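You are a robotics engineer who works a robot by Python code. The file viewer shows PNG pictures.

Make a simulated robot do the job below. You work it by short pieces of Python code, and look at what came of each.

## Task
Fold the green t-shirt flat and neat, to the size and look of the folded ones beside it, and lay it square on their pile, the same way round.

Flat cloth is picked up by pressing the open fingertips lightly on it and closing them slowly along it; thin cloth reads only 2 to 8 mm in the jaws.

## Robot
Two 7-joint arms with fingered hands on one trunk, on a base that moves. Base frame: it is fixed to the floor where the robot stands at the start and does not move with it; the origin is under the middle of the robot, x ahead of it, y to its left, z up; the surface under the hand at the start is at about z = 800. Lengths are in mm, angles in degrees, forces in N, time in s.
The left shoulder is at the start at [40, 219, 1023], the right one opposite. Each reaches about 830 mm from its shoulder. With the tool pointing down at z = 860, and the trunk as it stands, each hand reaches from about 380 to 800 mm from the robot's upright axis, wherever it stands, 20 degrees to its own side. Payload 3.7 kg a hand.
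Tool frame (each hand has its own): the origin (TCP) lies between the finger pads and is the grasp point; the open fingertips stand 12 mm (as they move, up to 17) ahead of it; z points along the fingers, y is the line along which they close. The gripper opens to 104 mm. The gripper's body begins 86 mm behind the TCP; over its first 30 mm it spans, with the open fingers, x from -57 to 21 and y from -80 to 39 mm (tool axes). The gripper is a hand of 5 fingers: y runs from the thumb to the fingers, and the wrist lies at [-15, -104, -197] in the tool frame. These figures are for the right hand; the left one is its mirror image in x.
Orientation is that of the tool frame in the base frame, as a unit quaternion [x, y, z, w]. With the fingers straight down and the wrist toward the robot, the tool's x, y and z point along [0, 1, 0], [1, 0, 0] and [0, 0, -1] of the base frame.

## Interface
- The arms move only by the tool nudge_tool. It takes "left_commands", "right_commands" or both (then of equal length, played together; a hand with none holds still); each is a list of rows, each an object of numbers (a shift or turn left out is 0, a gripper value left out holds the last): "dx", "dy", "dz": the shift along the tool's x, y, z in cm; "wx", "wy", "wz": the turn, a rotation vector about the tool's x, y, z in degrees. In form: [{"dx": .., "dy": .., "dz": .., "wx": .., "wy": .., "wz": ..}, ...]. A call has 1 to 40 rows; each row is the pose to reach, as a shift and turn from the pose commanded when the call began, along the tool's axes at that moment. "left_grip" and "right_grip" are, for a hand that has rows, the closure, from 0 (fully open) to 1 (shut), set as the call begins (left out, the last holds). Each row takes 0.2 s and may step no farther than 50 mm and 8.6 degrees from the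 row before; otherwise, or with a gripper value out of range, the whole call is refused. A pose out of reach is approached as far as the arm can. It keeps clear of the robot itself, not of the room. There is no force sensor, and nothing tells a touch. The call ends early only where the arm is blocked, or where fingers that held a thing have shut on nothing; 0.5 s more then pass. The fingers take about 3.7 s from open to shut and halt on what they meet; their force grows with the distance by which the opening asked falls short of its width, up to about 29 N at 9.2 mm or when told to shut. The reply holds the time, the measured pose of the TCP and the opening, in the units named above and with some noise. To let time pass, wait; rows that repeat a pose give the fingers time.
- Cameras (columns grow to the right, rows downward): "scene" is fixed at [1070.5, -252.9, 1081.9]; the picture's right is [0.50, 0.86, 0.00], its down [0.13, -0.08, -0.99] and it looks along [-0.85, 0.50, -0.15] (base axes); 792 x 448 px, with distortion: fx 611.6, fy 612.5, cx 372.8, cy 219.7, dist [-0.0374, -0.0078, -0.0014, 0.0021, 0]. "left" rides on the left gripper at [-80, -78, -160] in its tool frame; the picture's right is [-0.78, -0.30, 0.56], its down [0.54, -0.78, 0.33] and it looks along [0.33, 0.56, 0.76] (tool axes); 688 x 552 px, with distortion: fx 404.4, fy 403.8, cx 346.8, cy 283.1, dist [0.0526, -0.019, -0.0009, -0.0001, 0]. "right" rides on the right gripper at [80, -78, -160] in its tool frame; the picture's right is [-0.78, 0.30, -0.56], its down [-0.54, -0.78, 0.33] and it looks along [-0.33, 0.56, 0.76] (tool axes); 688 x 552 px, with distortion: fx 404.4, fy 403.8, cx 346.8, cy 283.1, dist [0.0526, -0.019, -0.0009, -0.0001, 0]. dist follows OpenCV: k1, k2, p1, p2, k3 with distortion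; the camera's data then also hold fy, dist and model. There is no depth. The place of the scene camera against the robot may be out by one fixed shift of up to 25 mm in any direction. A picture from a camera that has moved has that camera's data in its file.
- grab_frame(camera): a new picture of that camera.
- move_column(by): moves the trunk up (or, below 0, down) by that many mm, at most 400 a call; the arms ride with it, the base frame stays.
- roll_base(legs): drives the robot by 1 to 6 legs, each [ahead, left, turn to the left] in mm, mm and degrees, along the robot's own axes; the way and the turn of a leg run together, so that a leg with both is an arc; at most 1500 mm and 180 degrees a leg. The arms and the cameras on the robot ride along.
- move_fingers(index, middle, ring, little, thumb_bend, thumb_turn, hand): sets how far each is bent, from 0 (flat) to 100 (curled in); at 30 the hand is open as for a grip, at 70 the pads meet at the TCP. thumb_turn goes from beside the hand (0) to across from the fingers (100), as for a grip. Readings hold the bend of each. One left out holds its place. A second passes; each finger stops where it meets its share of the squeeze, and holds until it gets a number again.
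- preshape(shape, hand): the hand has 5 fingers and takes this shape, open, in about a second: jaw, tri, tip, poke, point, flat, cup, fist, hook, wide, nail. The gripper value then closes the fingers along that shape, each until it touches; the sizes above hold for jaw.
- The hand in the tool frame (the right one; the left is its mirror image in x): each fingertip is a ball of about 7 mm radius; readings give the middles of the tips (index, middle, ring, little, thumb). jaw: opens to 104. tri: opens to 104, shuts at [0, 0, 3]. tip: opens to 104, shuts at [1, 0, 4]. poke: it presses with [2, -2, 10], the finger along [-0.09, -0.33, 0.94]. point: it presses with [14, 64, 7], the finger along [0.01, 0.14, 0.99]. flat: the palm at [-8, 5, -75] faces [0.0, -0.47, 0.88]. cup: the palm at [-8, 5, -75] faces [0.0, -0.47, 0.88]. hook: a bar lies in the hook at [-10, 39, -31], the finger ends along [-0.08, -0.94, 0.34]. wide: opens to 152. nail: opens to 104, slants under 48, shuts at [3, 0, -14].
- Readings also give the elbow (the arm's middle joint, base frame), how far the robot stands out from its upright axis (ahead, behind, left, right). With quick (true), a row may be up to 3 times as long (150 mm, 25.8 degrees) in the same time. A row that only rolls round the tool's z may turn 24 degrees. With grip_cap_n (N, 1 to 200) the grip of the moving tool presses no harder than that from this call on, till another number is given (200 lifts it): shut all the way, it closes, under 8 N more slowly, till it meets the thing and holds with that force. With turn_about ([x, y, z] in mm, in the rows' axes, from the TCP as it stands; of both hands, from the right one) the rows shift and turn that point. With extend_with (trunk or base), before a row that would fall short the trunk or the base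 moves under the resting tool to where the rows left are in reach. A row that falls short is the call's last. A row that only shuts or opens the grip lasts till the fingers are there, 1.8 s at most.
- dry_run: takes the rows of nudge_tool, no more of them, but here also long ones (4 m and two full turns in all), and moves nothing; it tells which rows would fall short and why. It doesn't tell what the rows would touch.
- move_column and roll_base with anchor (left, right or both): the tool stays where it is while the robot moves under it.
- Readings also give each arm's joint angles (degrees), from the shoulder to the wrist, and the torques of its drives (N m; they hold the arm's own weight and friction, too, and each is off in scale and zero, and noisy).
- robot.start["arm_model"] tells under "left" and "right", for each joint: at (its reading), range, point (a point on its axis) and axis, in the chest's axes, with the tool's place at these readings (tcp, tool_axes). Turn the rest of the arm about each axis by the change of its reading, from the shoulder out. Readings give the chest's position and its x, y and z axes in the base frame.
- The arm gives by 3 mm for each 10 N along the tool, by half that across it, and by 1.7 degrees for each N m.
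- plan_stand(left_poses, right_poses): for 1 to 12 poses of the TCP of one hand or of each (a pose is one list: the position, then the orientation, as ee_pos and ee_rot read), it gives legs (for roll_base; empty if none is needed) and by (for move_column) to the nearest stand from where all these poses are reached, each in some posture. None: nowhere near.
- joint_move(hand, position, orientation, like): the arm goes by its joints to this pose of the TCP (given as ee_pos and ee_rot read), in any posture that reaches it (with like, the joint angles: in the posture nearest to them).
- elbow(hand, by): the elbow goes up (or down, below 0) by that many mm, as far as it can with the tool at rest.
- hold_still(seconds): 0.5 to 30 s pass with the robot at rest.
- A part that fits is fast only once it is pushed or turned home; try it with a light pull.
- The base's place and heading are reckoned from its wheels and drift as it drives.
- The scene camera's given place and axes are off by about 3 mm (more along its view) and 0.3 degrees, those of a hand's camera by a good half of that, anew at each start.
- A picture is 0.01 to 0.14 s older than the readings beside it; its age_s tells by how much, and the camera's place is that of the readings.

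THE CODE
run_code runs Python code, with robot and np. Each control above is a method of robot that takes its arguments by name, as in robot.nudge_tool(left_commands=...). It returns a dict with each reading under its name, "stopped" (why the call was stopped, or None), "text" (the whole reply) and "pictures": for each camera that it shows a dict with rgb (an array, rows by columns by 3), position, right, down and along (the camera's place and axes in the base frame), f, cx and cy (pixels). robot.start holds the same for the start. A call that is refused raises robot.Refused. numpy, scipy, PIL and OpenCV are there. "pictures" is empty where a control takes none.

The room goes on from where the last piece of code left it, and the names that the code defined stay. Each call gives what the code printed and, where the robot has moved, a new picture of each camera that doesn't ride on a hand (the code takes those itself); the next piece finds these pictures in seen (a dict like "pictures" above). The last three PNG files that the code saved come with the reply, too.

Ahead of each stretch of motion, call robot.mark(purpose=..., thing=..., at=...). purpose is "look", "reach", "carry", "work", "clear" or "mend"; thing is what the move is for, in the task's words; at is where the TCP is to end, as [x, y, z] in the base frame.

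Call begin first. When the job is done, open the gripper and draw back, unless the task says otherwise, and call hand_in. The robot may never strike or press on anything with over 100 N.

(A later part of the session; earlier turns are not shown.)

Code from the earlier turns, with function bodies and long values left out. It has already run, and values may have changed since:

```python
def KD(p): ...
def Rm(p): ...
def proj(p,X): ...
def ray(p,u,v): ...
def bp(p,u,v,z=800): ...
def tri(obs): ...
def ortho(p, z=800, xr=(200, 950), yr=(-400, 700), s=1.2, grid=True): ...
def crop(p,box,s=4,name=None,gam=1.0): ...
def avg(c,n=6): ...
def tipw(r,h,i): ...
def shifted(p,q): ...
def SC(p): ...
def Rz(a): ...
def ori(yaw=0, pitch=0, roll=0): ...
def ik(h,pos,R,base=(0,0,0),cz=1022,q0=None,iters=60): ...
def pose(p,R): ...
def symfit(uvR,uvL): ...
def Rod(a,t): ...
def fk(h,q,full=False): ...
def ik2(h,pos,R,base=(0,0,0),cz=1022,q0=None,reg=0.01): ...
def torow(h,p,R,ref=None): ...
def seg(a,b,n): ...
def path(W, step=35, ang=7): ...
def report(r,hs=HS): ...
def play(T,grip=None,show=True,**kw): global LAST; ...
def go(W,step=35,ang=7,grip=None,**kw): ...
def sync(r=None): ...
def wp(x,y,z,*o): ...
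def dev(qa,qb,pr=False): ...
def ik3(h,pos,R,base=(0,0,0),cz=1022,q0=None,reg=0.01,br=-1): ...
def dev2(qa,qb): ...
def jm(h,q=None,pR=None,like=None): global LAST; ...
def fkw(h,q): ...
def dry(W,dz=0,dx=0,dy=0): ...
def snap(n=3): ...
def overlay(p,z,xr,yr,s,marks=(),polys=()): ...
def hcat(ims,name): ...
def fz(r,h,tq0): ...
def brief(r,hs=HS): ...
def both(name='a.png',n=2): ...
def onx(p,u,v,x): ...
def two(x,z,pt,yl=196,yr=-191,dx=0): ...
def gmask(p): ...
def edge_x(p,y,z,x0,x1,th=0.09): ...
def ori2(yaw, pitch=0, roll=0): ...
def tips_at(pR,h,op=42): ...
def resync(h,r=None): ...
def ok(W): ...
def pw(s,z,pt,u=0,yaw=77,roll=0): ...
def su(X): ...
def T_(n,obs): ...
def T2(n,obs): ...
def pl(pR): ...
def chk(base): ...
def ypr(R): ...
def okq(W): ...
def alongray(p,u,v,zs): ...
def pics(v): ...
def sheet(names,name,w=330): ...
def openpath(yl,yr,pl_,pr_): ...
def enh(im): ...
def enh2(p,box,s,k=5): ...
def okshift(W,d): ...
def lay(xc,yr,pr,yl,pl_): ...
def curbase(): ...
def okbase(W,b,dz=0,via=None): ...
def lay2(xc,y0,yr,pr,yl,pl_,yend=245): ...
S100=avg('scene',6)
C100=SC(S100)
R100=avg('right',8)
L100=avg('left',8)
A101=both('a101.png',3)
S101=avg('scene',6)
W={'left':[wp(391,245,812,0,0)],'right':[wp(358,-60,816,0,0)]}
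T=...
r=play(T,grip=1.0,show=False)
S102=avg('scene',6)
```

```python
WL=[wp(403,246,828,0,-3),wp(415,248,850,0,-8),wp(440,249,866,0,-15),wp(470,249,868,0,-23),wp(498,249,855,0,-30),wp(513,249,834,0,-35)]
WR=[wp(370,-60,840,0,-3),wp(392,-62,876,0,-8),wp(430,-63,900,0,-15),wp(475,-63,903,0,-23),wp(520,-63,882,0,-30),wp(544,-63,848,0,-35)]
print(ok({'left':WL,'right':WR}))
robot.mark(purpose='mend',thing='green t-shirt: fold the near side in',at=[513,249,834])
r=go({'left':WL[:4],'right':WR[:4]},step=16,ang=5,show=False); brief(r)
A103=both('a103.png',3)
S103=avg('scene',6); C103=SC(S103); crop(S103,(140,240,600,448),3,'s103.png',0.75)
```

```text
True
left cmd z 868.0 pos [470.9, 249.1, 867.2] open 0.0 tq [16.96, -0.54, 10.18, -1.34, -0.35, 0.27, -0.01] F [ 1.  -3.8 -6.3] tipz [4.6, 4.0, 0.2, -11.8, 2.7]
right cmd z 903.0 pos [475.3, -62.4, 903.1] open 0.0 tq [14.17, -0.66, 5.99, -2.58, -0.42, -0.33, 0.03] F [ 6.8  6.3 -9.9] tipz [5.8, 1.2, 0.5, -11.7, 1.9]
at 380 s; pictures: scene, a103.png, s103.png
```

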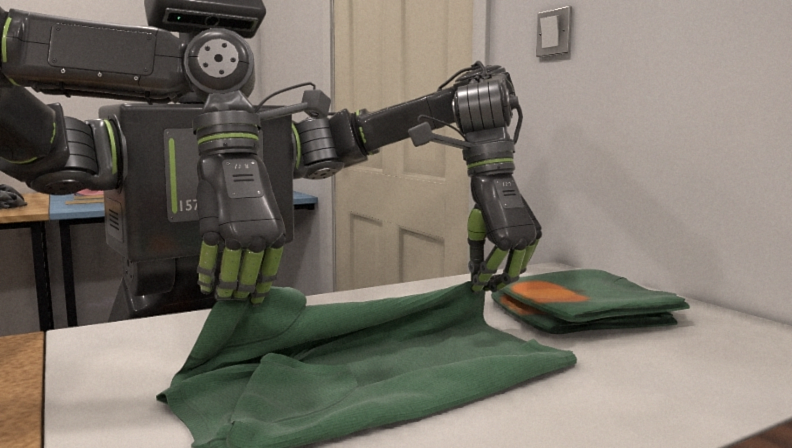

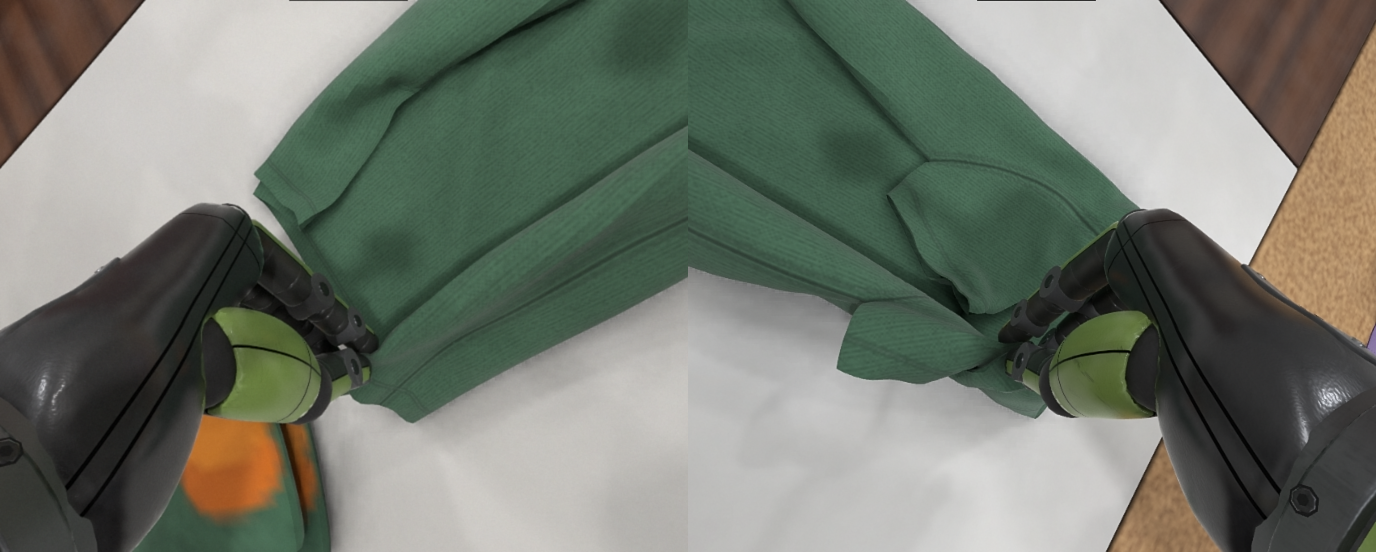

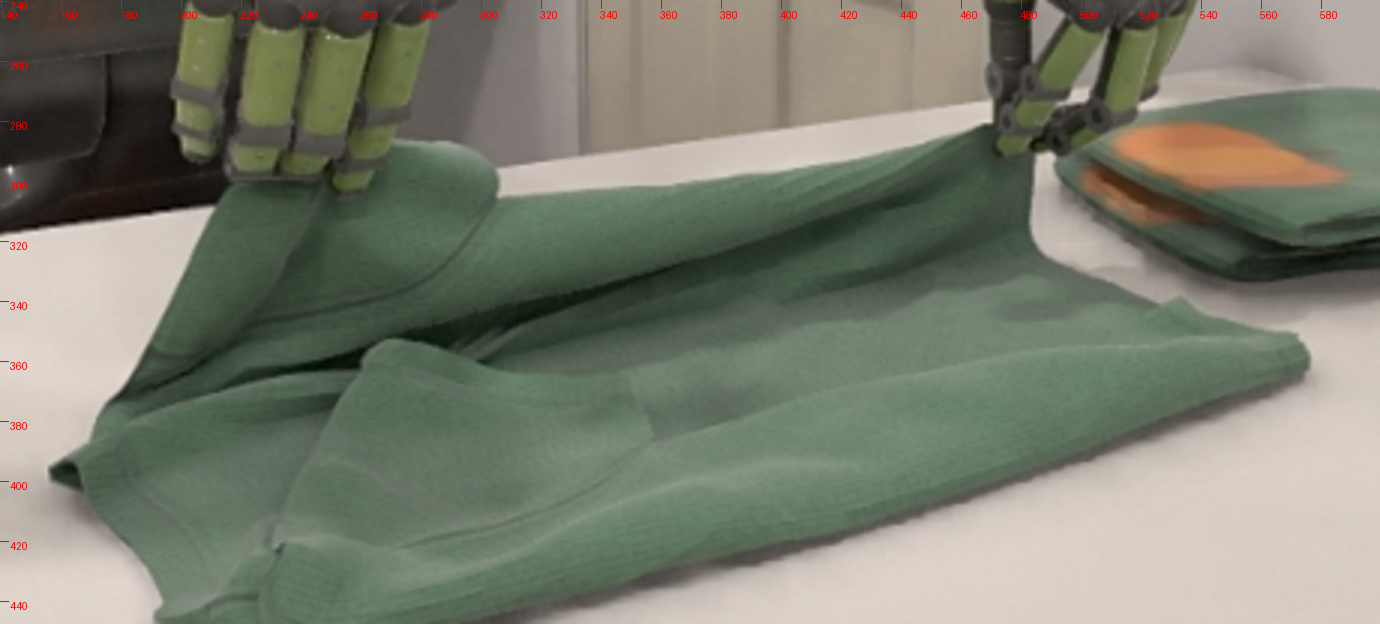

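```python
r=go({'left':WL[4:],'right':WR[4:]},step=14,ang=5,show=False); brief(r)
A104=both('a104.png',3)
S104=avg('scene',6); C104=SC(S104); crop(S104,(140,240,600,448),3,'s104.png',0.75)
hcat([overlay(A104['left'],808,(380,700),(-200,330),1.4),overlay(A104['right'],808,(380,700),(-200,330),1.4)],'o104.png')
```

```text
left cmd z 834.0 pos [513.5, 248.8, 833.3] open 0.0 tq [19.91, -0.14, 9.38, -2.0, -0.11, 0.08, -0.07] F [-0.9 -0.6 -1.3] tipz [4.6, 4.0, 0.2, -11.8, 2.7]
right cmd z 848.0 pos [544.0, -62.2, 847.7] open 0.0 tq [17.87, 1.04, 5.4, -1.83, -0.27, -0.3, 0.03] F [ 1.6  0.3 -2.5] tipz [5.8, 1.2, 0.5, -11.7, 1.9]
at 383 s; pictures: scene, a104.png, s104.png, o104.png
```

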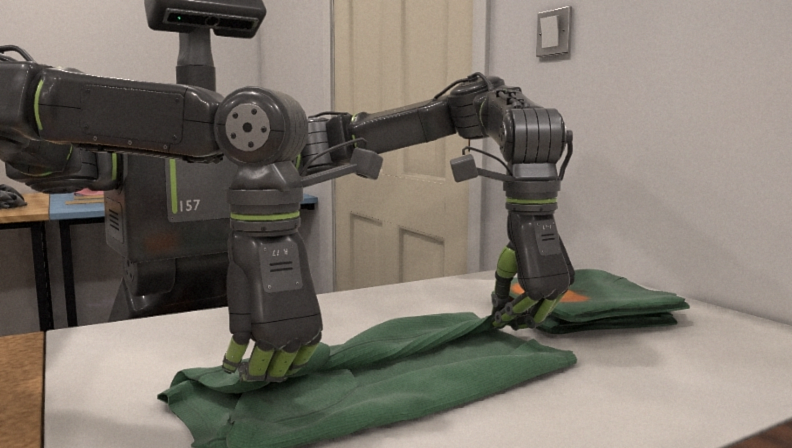

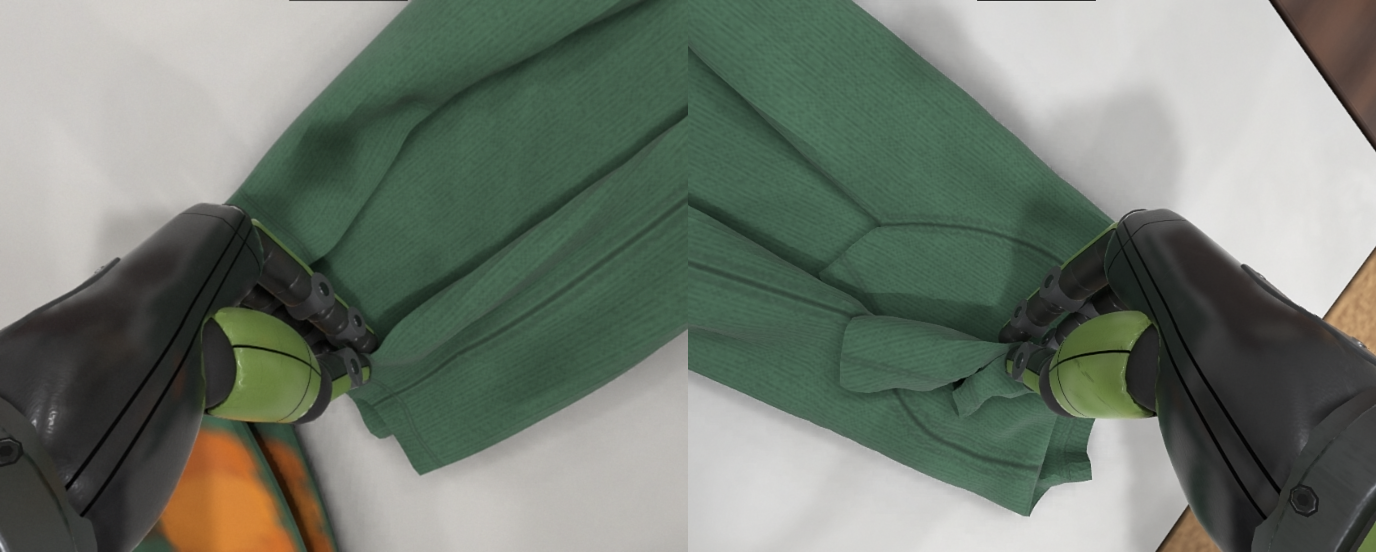

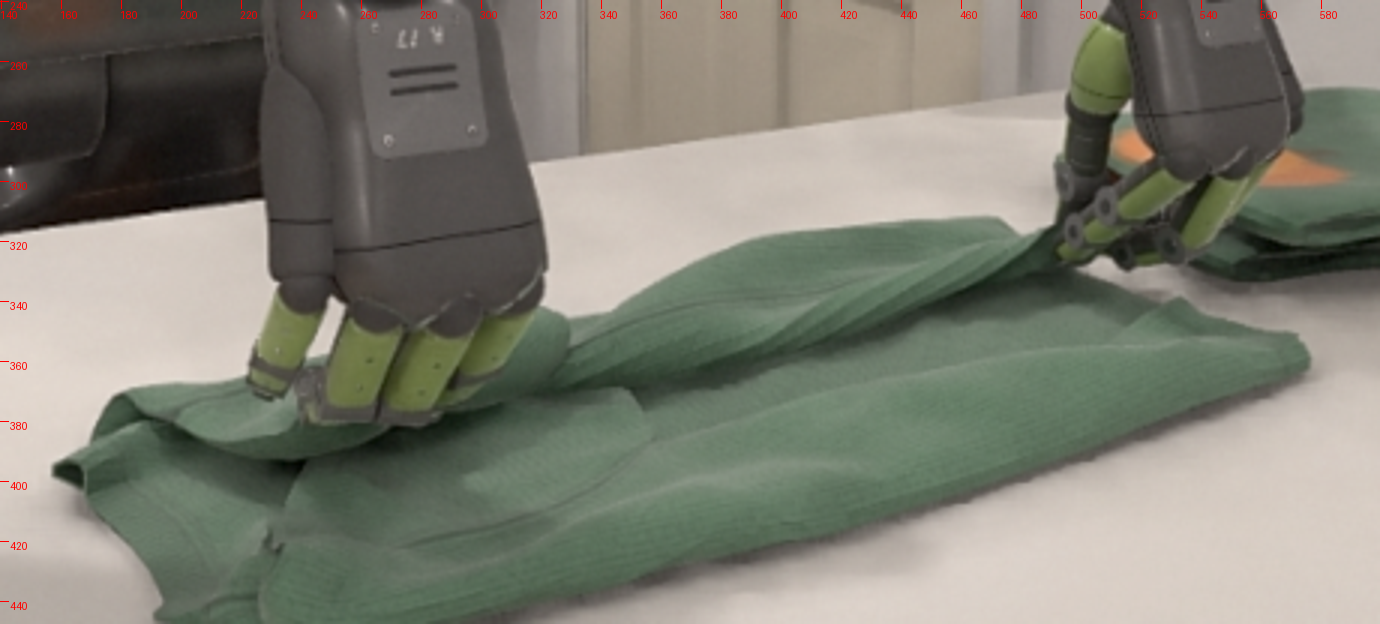

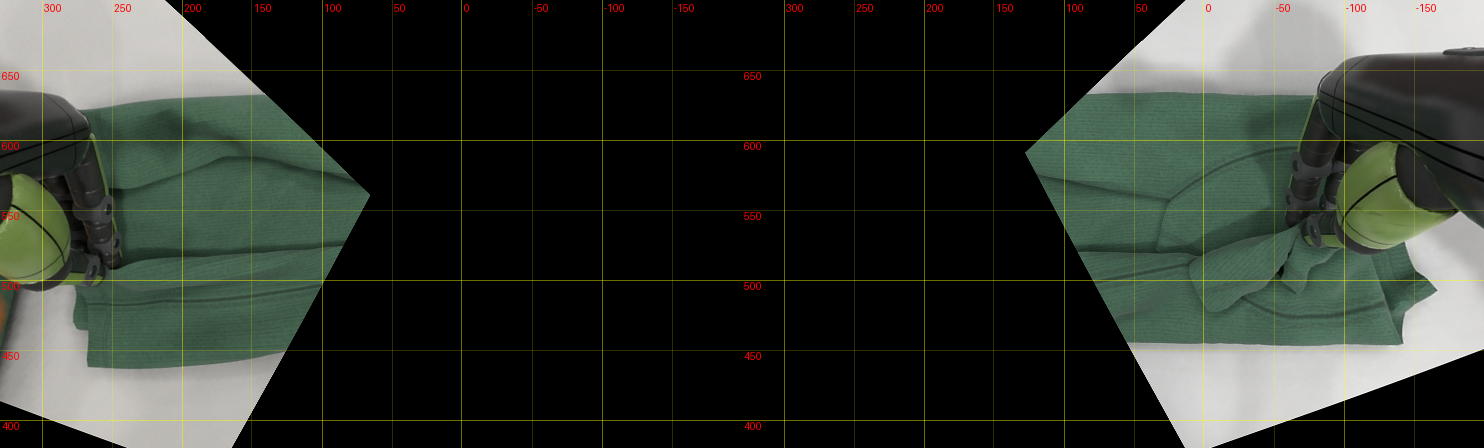

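```python
L,R=A104['left'],A104['right']
print('near hem fold corner',tri([(L,420,474),(C104,471,313)]))
print('near shoulder corner',tri([(R,1028-688,516),(C104,172,382)]))
for z in (808,815,822):
    print(z,'near',[bp(L,*uv,z).round(0)[:2].tolist() for uv in [(420,474),(500,440),(600,385),(686,330)]],[bp(R,*uv,z).round(0)[:2].tolist() for uv in [(2,372),(100,413),(200,455),(340,516)]])
    print(z,'far',[bp(L,*uv,z).round(0)[:2].tolist() for uv in [(228,202),(290,125),(350,60),(408,2)]],[bp(R,*uv,z).round(0)[:2].tolist() for uv in [(165,2),(300,113),(420,218)]])
print('crest',[(x,onx(C104,400,318,x).round(0)) for x in (445,460,475)])
```

```text
near hem fold corner (array([441.24489263, 265.22099716, 812.5251861 ]), [array([-0.9, -0.2]), array([-0.3,  0. ])])
near shoulder corner (array([ 456.30978381, -139.33716721,  808.99621992]), [array([-0.9, -2.2]), array([-0.9, -0.8])])
808 near [[439.0, 267.0], [438.0, 220.0], [442.0, 167.0], [449.0, 127.0]] [[455.0, 54.0], [455.0, 10.0], [455.0, -45.0], [455.0, -141.0]]
808 far [[621.0, 271.0], [629.0, 217.0], [632.0, 176.0], [633.0, 142.0]] [[633.0, 84.0], [634.0, 13.0], [631.0, -74.0]]
815 near [[442.0, 264.0], [441.0, 218.0], [446.0, 167.0], [452.0, 128.0]] [[459.0, 53.0], [459.0, 10.0], [459.0, -43.0], [459.0, -136.0]]
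815 far [[618.0, 268.0], [626.0, 216.0], [629.0, 176.0], [630.0, 143.0]] [[631.0, 82.0], [632.0, 13.0], [630.0, -71.0]]
822 near [[446.0, 260.0], [445.0, 216.0], [449.0, 167.0], [455.0, 130.0]] [[462.0, 52.0], [462.0, 10.0], [462.0, -41.0], [462.0, -131.0]]
822 far [[615.0, 264.0], [623.0, 214.0], [626.0, 175.0], [627.0, 144.0]] [[629.0, 79.0], [630.0, 13.0], [628.0, -68.0]]
crest [(445, array([445., 148., 826.])), (460, array([460., 138., 832.])), (475, array([475., 129., 838.]))]
at 383 s; pictures: none, as the robot has not moved
```

```python
W={'left':[wp(540,249,830,0,-35)],'right':[wp(553,-63,845,0,-35)]}
print(ok(W))
r=go(W,step=7,show=False); brief(r)
A105=both('a105.png',3)
S105=avg('scene',6); C105=SC(S105); crop(S105,(140,240,600,448),3,'s105.png',0.75)
hcat([overlay(A105['left'],812,(380,700),(-200,330),1.4),overlay(A105['right'],812,(380,700),(-200,330),1.4)],'o105.png')
```

```text
True
left cmd z 830.0 pos [540.9, 248.7, 829.6] open 0.0 tq [20.46, 0.19, 8.34, -1.67, -0.32, 0.21, 0.0] F [-1.7  0.6 -0.8] tipz [4.6, 4.0, 0.2, -11.8, 2.7]
right cmd z 845.0 pos [553.0, -62.6, 844.9] open 0.0 tq [18.23, 0.78, 5.37, -2.0, -0.18, -0.26, 0.08] F [ 1.7  0.5 -2.1] tipz [5.8, 1.2, 0.5, -11.7, 1.9]
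at 384 s; pictures: scene, a105.png, s105.png, o105.png
```

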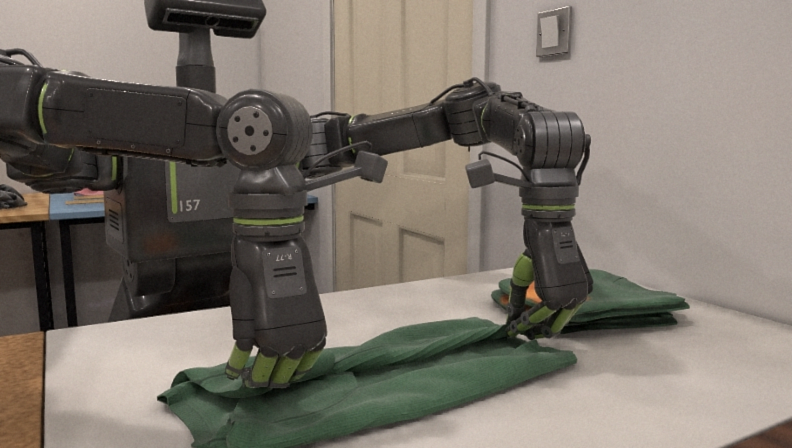

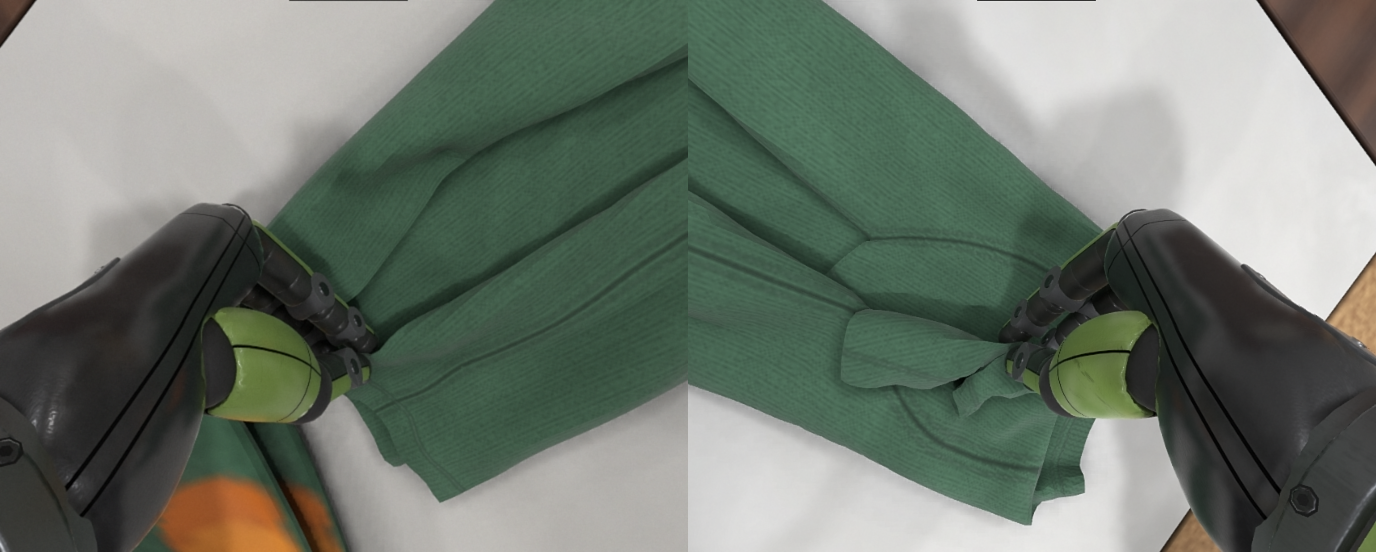

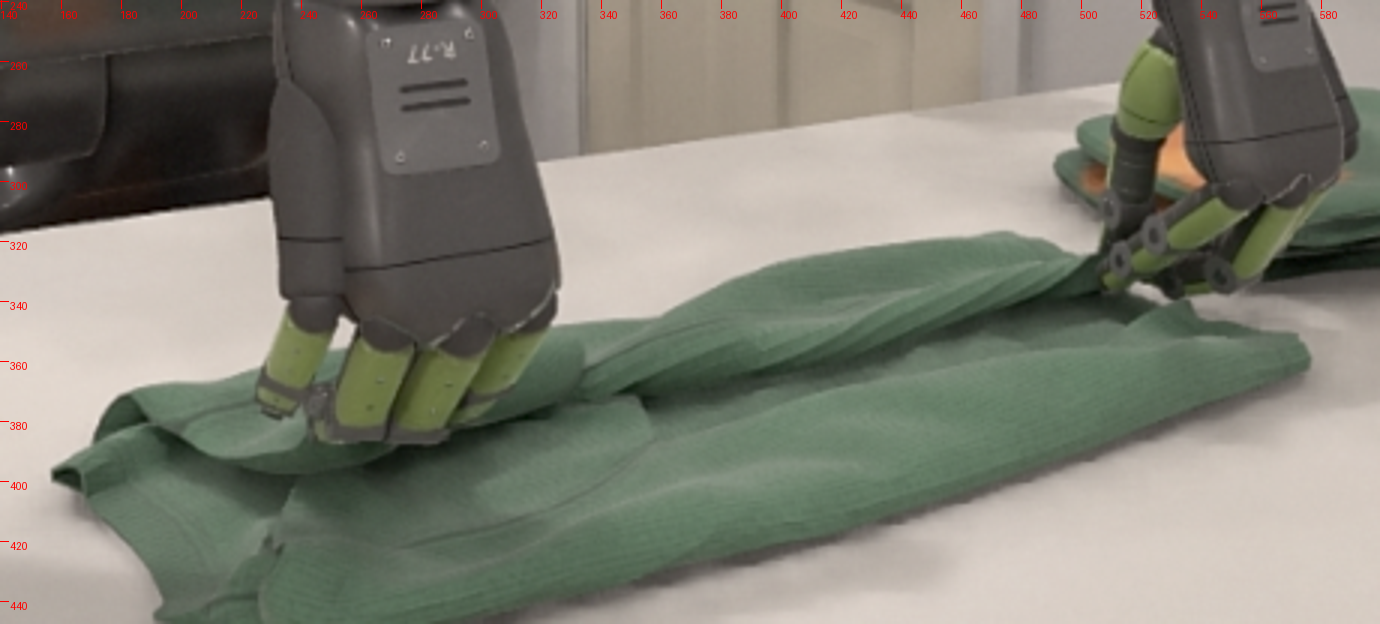

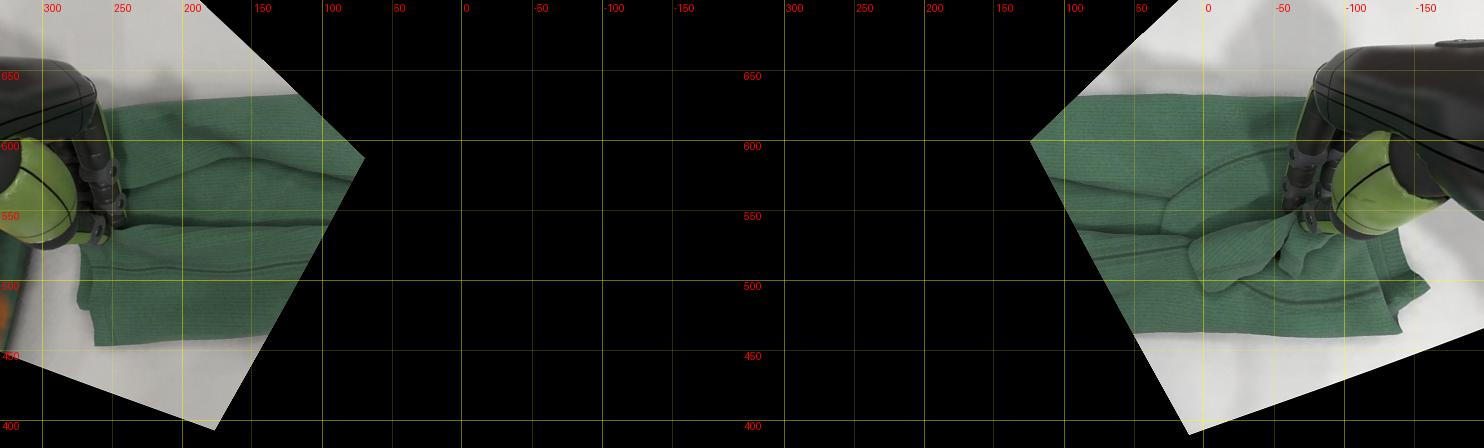

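```python
T={'left':[wp(540+0.8*i,249,830+1.5*i,0,-35+i) for i in range(1,7)],'right':[wp(553+0.8*i,-63,845+1.4*i,0,-35+i) for i in range(1,7)]}
r=play(T,grip=0.68,show=False); brief(r)
A106=both('a106.png',3)
S106=avg('scene',6); C106=SC(S106); crop(S106,(140,240,600,448),3,'s106.png',0.75)
```

```text
left cmd z 839.0 pos [545.7, 248.6, 838.4] open 33.1 tq [21.15, 0.7, 9.12, -1.35, -0.26, 0.19, -0.04] F [-2.8  0.9  1.2] tipz [3.7, 4.1, 0.7, -11.8, 2.4]
right cmd z 853.4 pos [558.0, -62.6, 853.1] open 33.3 tq [17.5, 0.0, 5.82, -2.5, -0.23, -0.29, -0.13] F [ 3.8  2.2 -3.6] tipz [3.3, 4.1, -0.9, -11.5, 3.3]
at 386 s; pictures: scene, a106.png, s106.png
```

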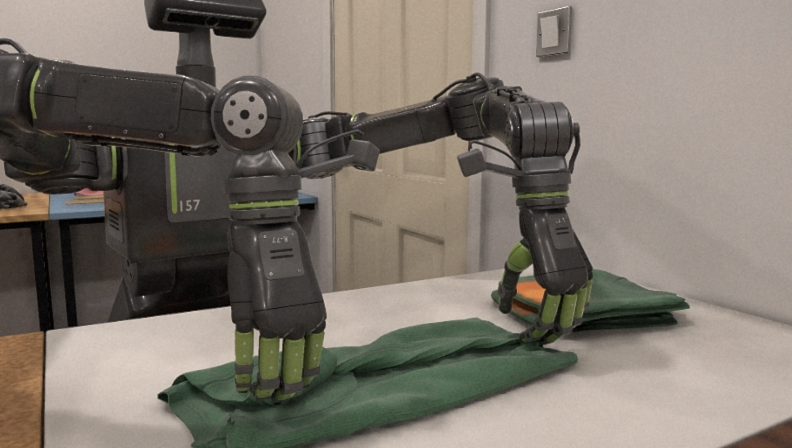

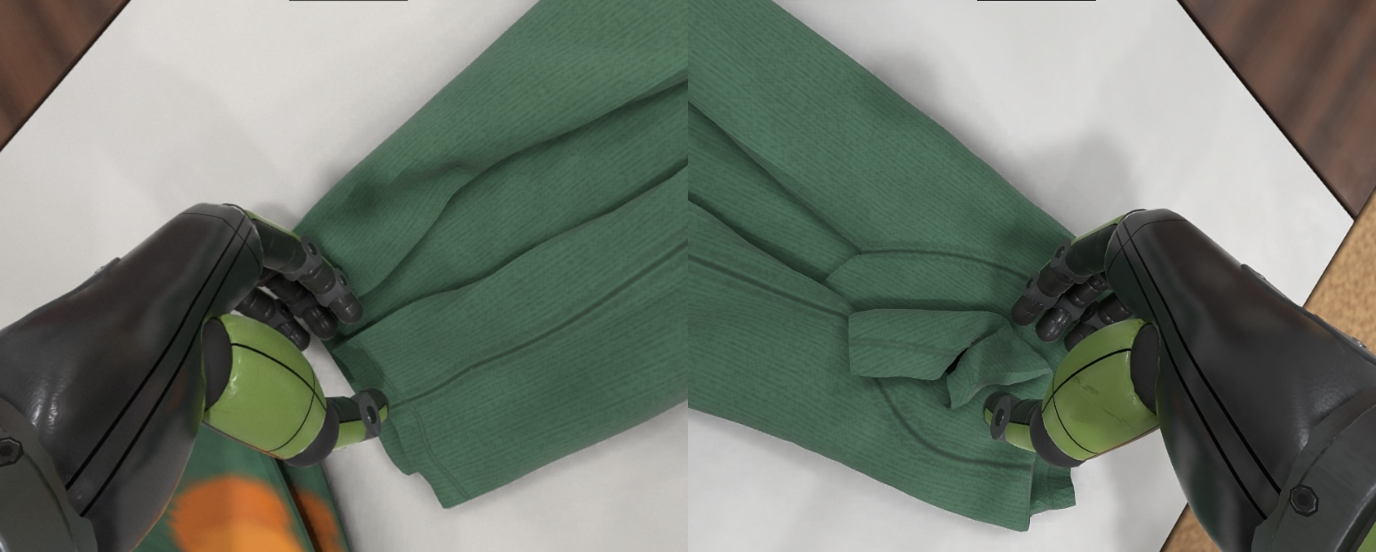

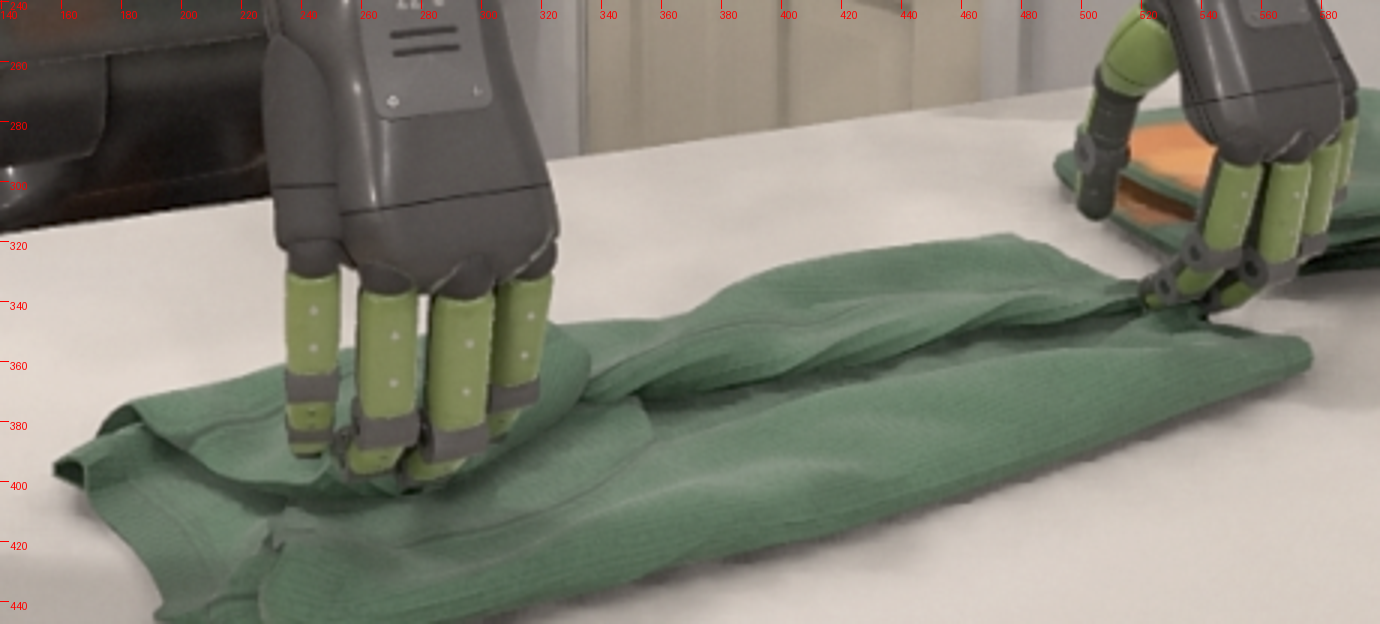

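```python
robot.mark(purpose='clear',thing='green t-shirt',at=[545,249,900])
W={'left':[wp(552,249,858,0,-24),wp(545,245,905,0,-10)],'right':[wp(564,-63,872,0,-24),wp(545,-58,895,0,-12)]}
print(ok(W))
r=go(W,step=[12,20],show=False); brief(r)
A107=both('a107.png',4)
S107=avg('scene',8); C107=SC(S107); R107=A107['right']
crop(R107,(130,250,400,500),5,'c107.png',0.62)
crop(S107,(170,330,370,430),6.8,'s107.png',0.65)
```

```text
True
left cmd z 905.0 pos [545.5, 245.5, 905.1] open 33.1 tq [18.19, -0.22, 9.98, -1.93, -0.44, 0.41, -0.01] F [ 2.4 -2.1 -4.1] tipz [3.7, 4.1, 0.7, -11.8, 2.4]
right cmd z 895.0 pos [544.6, -56.9, 896.3] open 33.3 tq [16.02, 0.21, 6.26, -2.4, -0.54, -0.31, 0.02] F [ 6.6  3.7 -5.9] tipz [3.3, 4.1, -0.9, -11.5, 3.3]
at 388 s; pictures: scene, a107.png, c107.png, s107.png
```

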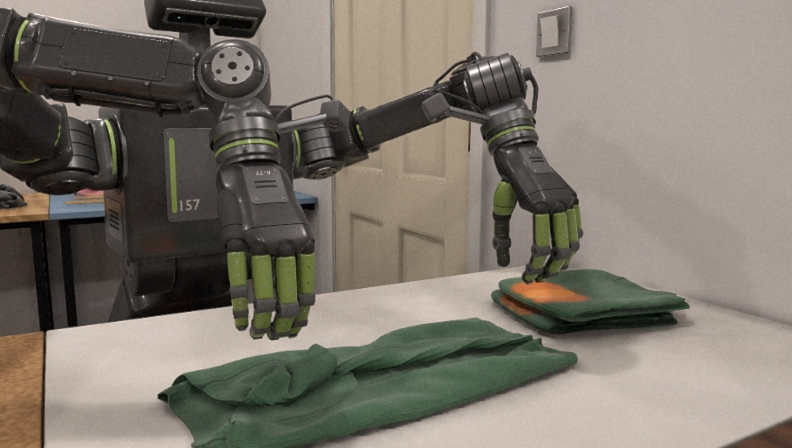

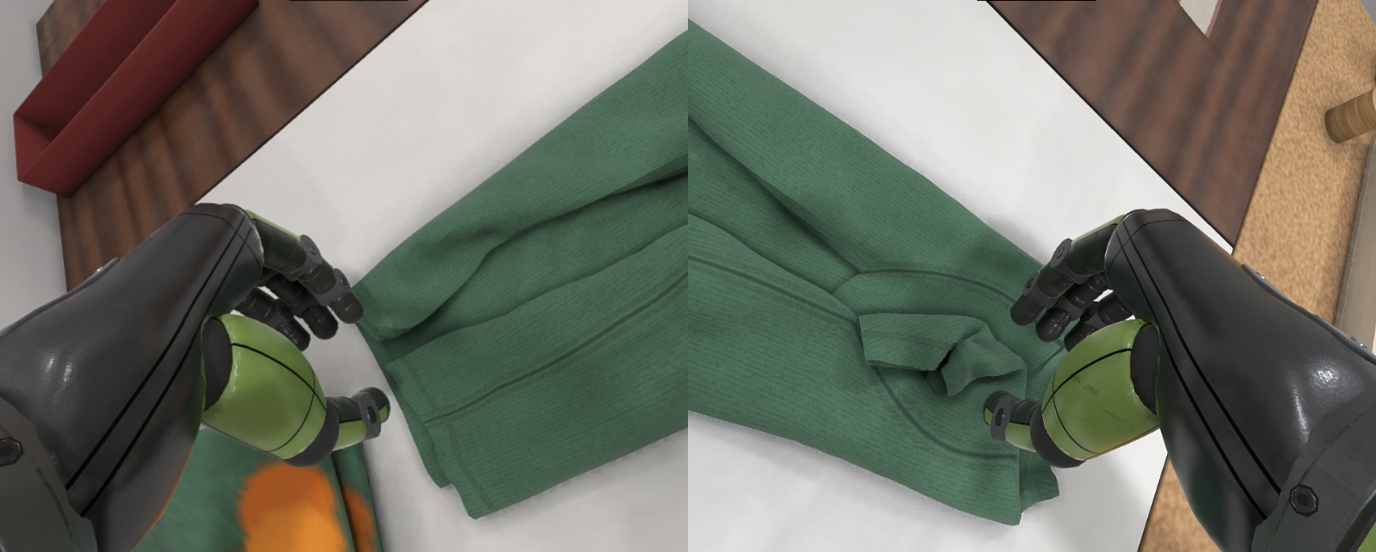

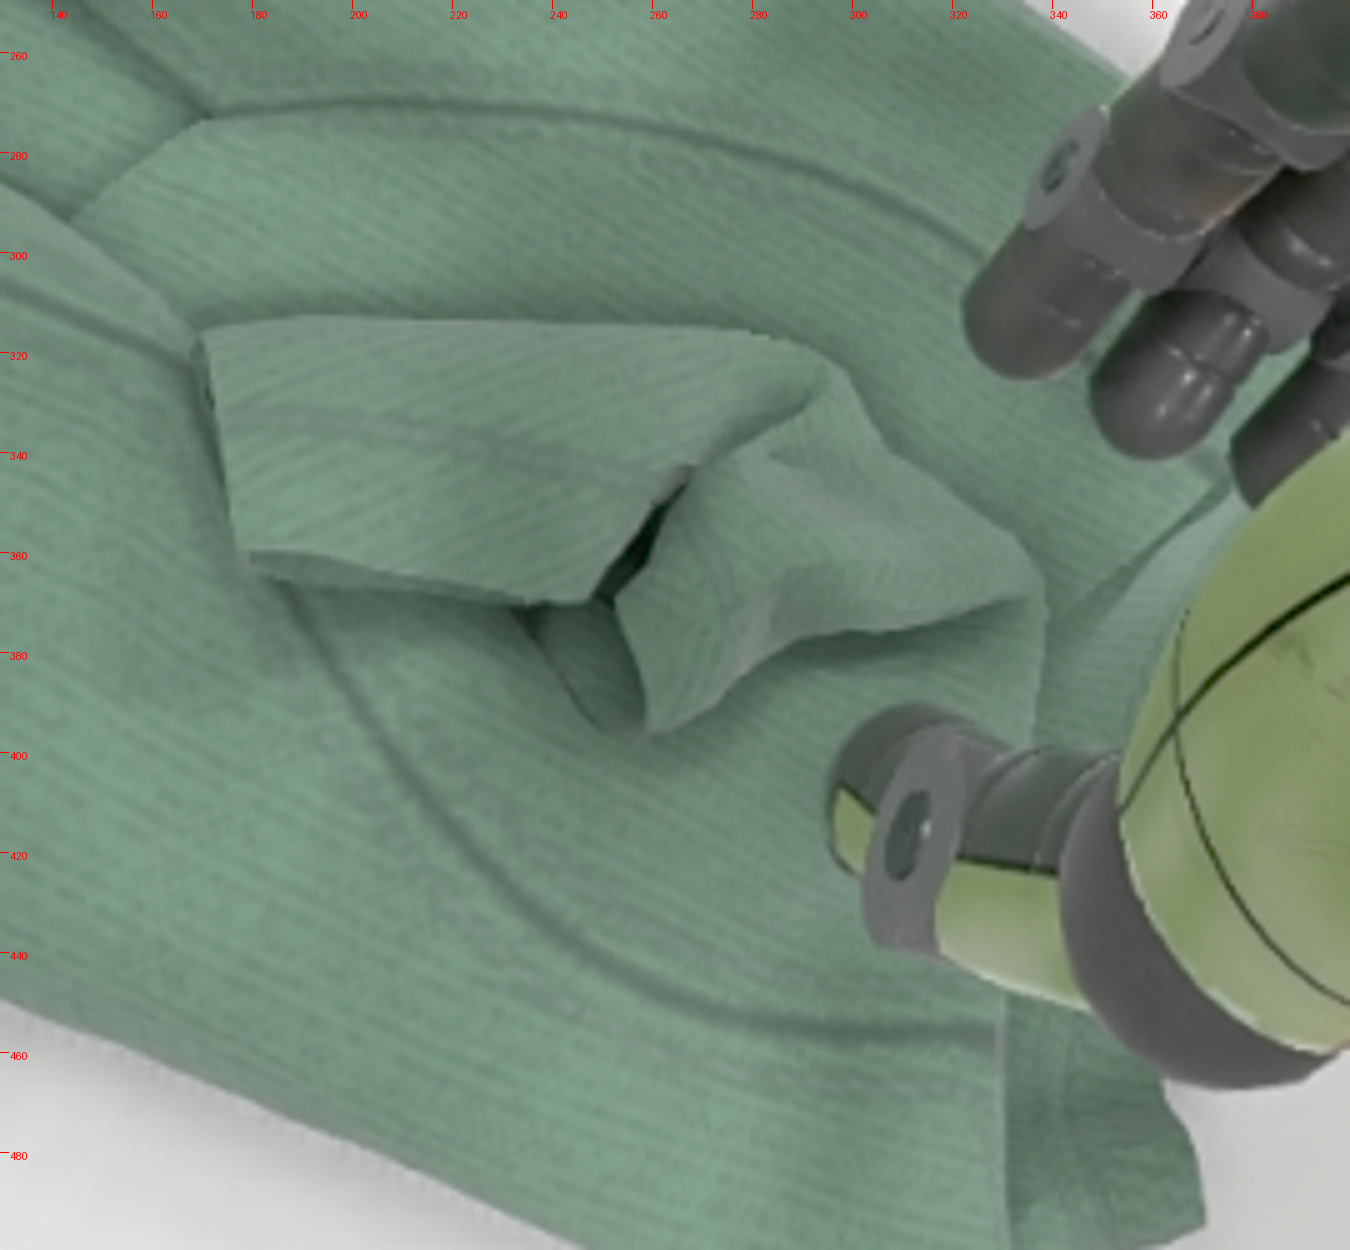

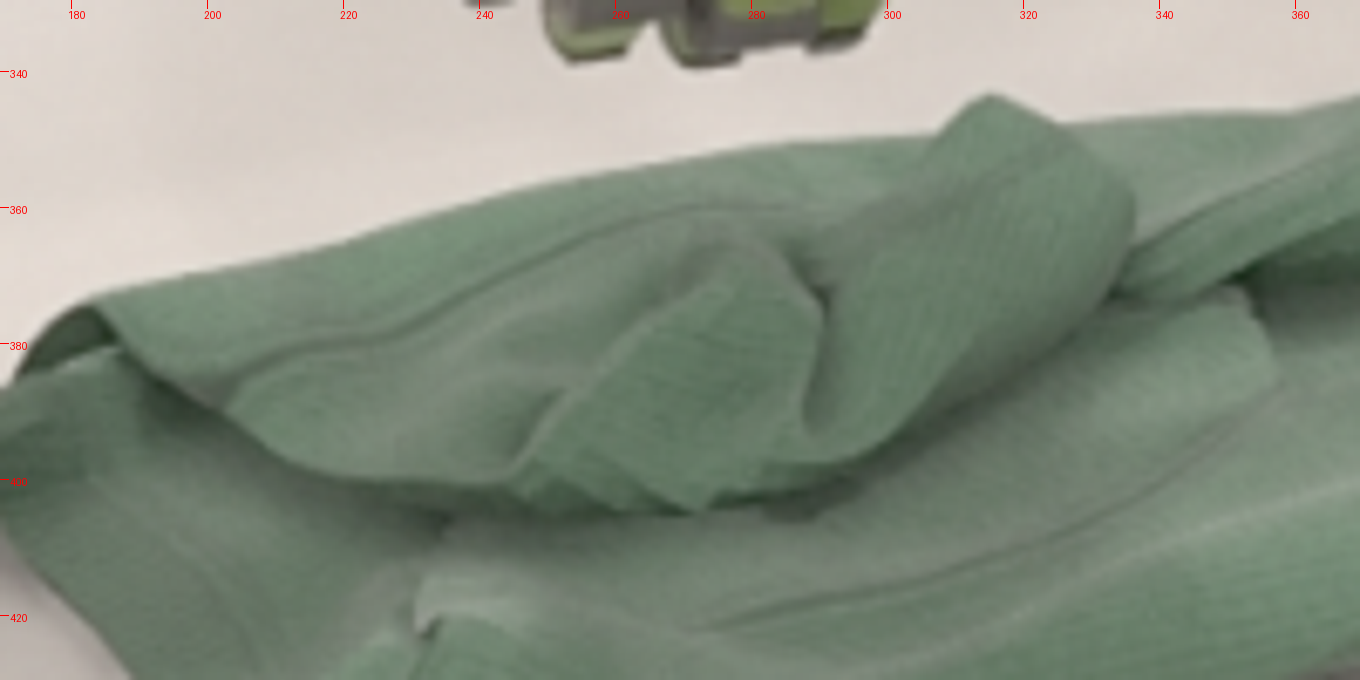

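```python
for n,a,b in [('lower cuff corner',(178,361),(315,344)),('top corner',(260,396),(272,362)),('bend',(253,369),(290,374)),('crease',(294,326),(290,396)),('top-edge fold',(337,369),(246,399)),('armpit',(170,320),(335,370)),('shoulder',(329,455),(203,386)),('cuff mid',(248,369),(292,366))]:
    X,e=tri([(R107,*a),(C107,*b)]); print(n,X.round(0),e)
for n,a,b in [('lower cuff corner',(178,361),(164,375)),('top corner',(260,396),(264,408)),('bend',(253,369),(259,374)),('top-edge fold',(337,369),(363,372)),('shoulder',(329,455),(342,465)),('cuff mid',(248,369),(255,379))]:
    X,e=tri([(R107,*a),(A106['right'],*b)]); print('hand',n,X.round(0),e)
```

```text
lower cuff corner [514.  -1. 843.] [array([0.1, 0.2]), array([0.1, 0. ])]
top corner [517. -51. 835.] [array([-0.1, -0.1]), array([-0., -0.])]
bend [531. -40. 825.] [array([-2.6, -3.6]), array([-2.6, -0.4])]
crease [567. -53. 819.] [array([-1. , -1.4]), array([-1.2, -0.2])]
top-edge fold [556. -93. 822.] [array([-1.3, -1.7]), array([-1.5, -0.4])]
armpit [533.  12. 819.] [array([-0.2, -0.3]), array([-0.2,  0. ])]
shoulder [ 505. -117.  818.] [array([1.2, 1.5]), array([1.1, 0.5])]
cuff mid [528. -36. 832.] [array([-2.1, -2.9]), array([-2. , -0.3])]
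hand lower cuff corner [514.  -1. 844.] [array([0.4, 0.2]), array([-0.5, -0.3])]
hand top corner [517. -51. 834.] [array([0.1, 0. ]), array([-0.1, -0.1])]
hand bend [529. -42. 828.] [array([-0.1, -0. ]), array([0.1, 0. ])]
hand top-edge fold [556. -96. 819.] [array([0.3, 0.1]), array([-0.4, -0.1])]
hand shoulder [ 506. -114.  822.] [array([-0.3, -0.1]), array([0.3, 0.1])]
hand cuff mid [527. -38. 834.] [array([1.6, 0.6]), array([-1.8, -0.9])]
at 388 s; pictures: none, as the robot has not moved
```

```python
W1=[wp(524,-50,862,0,-3),wp(523,-49,832,0,0)]
W2=[wp(531,-49,848,0,-6),wp(550,-49,863,0,-16),wp(572,-49,861,0,-27),wp(588,-49,846,0,-35)]
print(ok({'right':W1+W2+[wp(600,-49,842,0,-35)]}))
robot.mark(purpose='mend',thing='green t-shirt: turn the near cuff flat',at=[523,-49,832])
r=go({'right':W1},step=[20,12],show=False); brief(r,['right'])
R108=avg('right',4); S108=avg('scene',4)
hcat([crop(R108,(120,200,460,520),2.2,None,0.65),crop(S108,(200,320,380,430),4,None,0.65)],'c108.png')
```

```text
True
right cmd z 832.0 pos [522.8, -48.7, 832.2] open 33.3 tq [14.52, 0.16, 5.9, -2.11, -0.85, -0.16, 0.1] F [  8.9   5.4 -10.7] tipz [3.3, 4.1, -0.9, -11.5, 3.3]
at 390 s; pictures: scene, c108.png
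```

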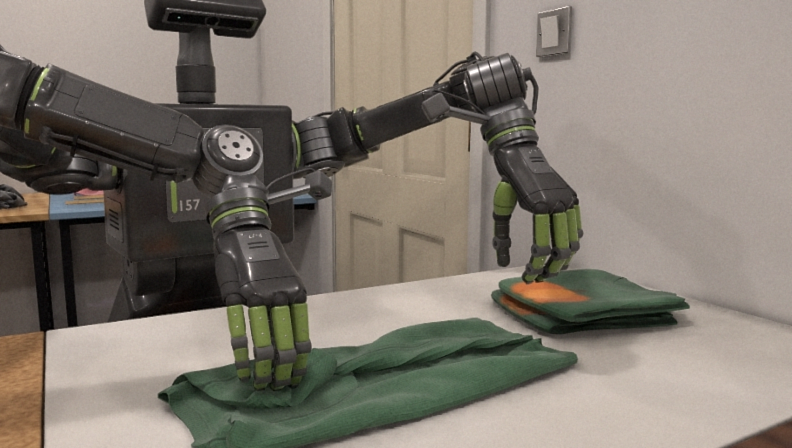

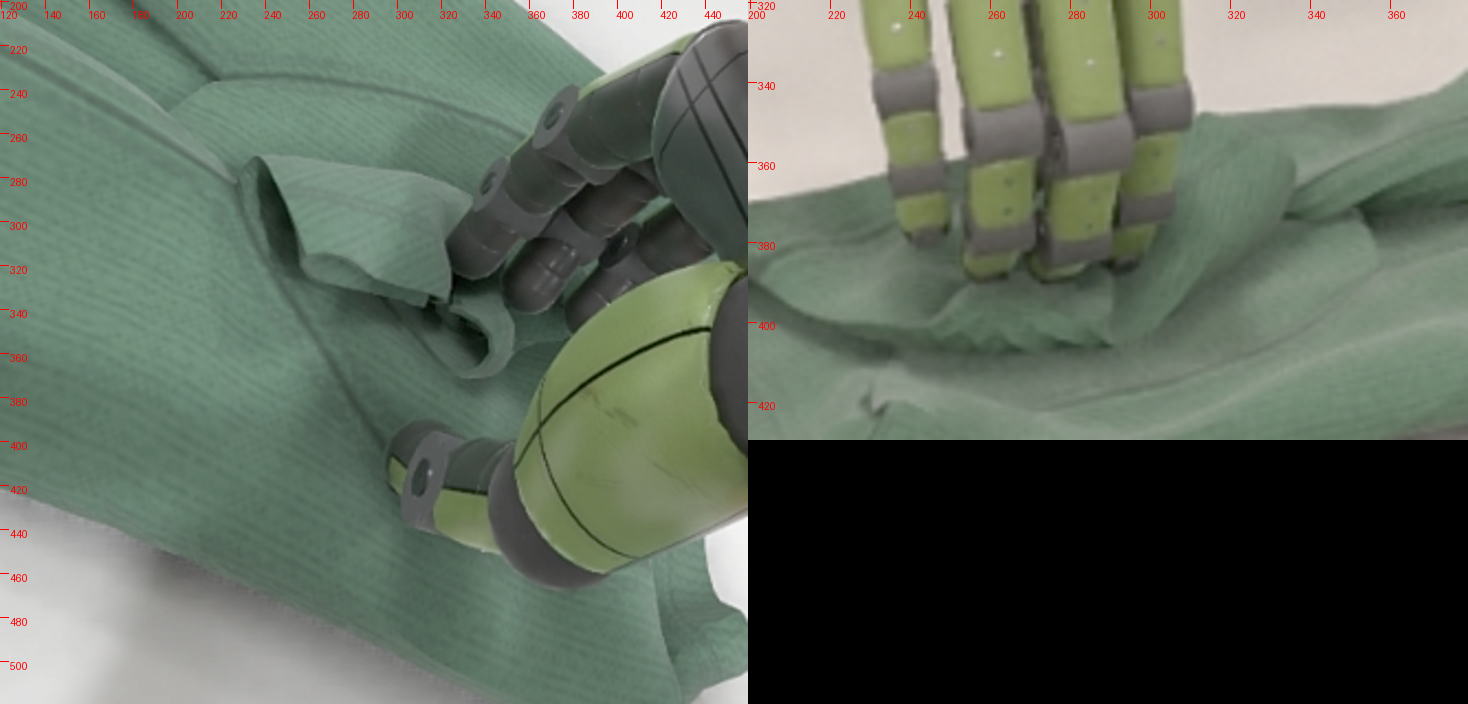

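```python
T={'right':[wp(523+min(i,6)*1.6,-49,830,0,0) for i in range(1,9)]}
r=play(T,grip=1.0,show=False); brief(r,['right'])
W2=[wp(539,-49,846,0,-6),wp(556,-49,857,0,-16)]
r=go({'right':W2},step=12,ang=5,show=False)
R109=avg('right',4); S109=avg('scene',4)
hcat([crop(R109,(120,200,460,540),2.1,None,0.65),crop(S109,(170,320,380,448),3.6,None,0.65)],'c109.png')
```

```text
right cmd z 830.0 pos [532.7, -48.2, 831.1] open 0.0 tq [14.73, -0.17, 6.16, -1.88, -0.72, -0.09, -0.04] F [  8.1   5.6 -10. ] tipz [4.4, 4.5, 0.4, -11.7, 5.2]
at 394 s; pictures: scene, c109.png
```

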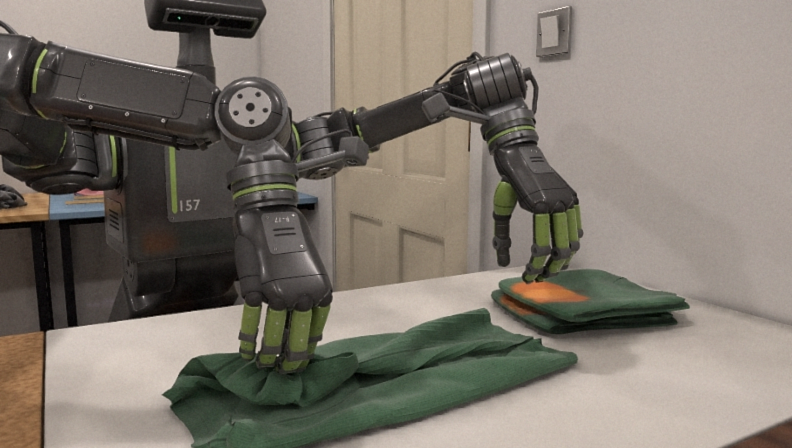

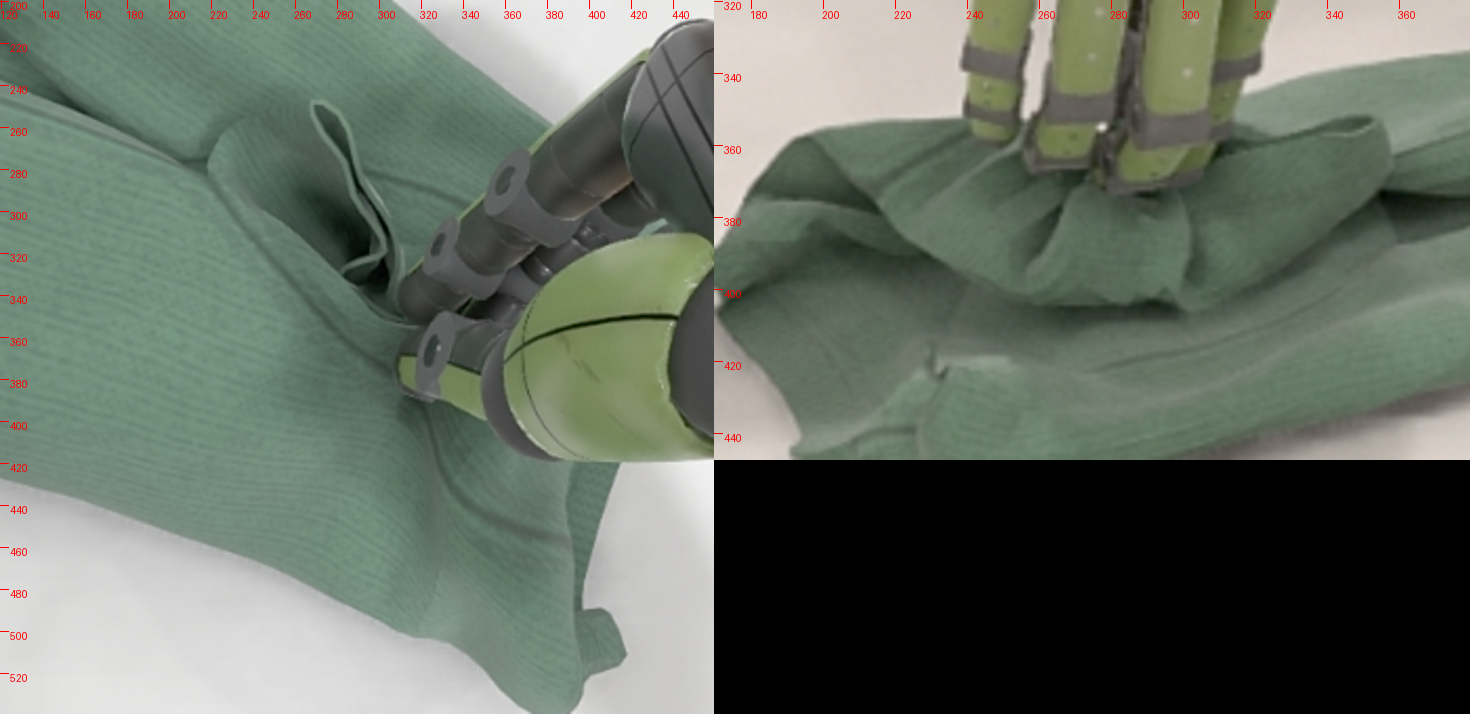

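```python
A109=both('a109.png',3)
S109=avg('scene',6); C109=SC(S109); crop(S109,(140,280,600,448),3,'s109.png',0.75)
hcat([overlay(A109['left'],812,(380,700),(-200,330),1.4),overlay(A109['right'],812,(380,700),(-200,330),1.4)],'o109.png')
```

```text
at 394 s; pictures: a109.png, s109.png, o109.png
```

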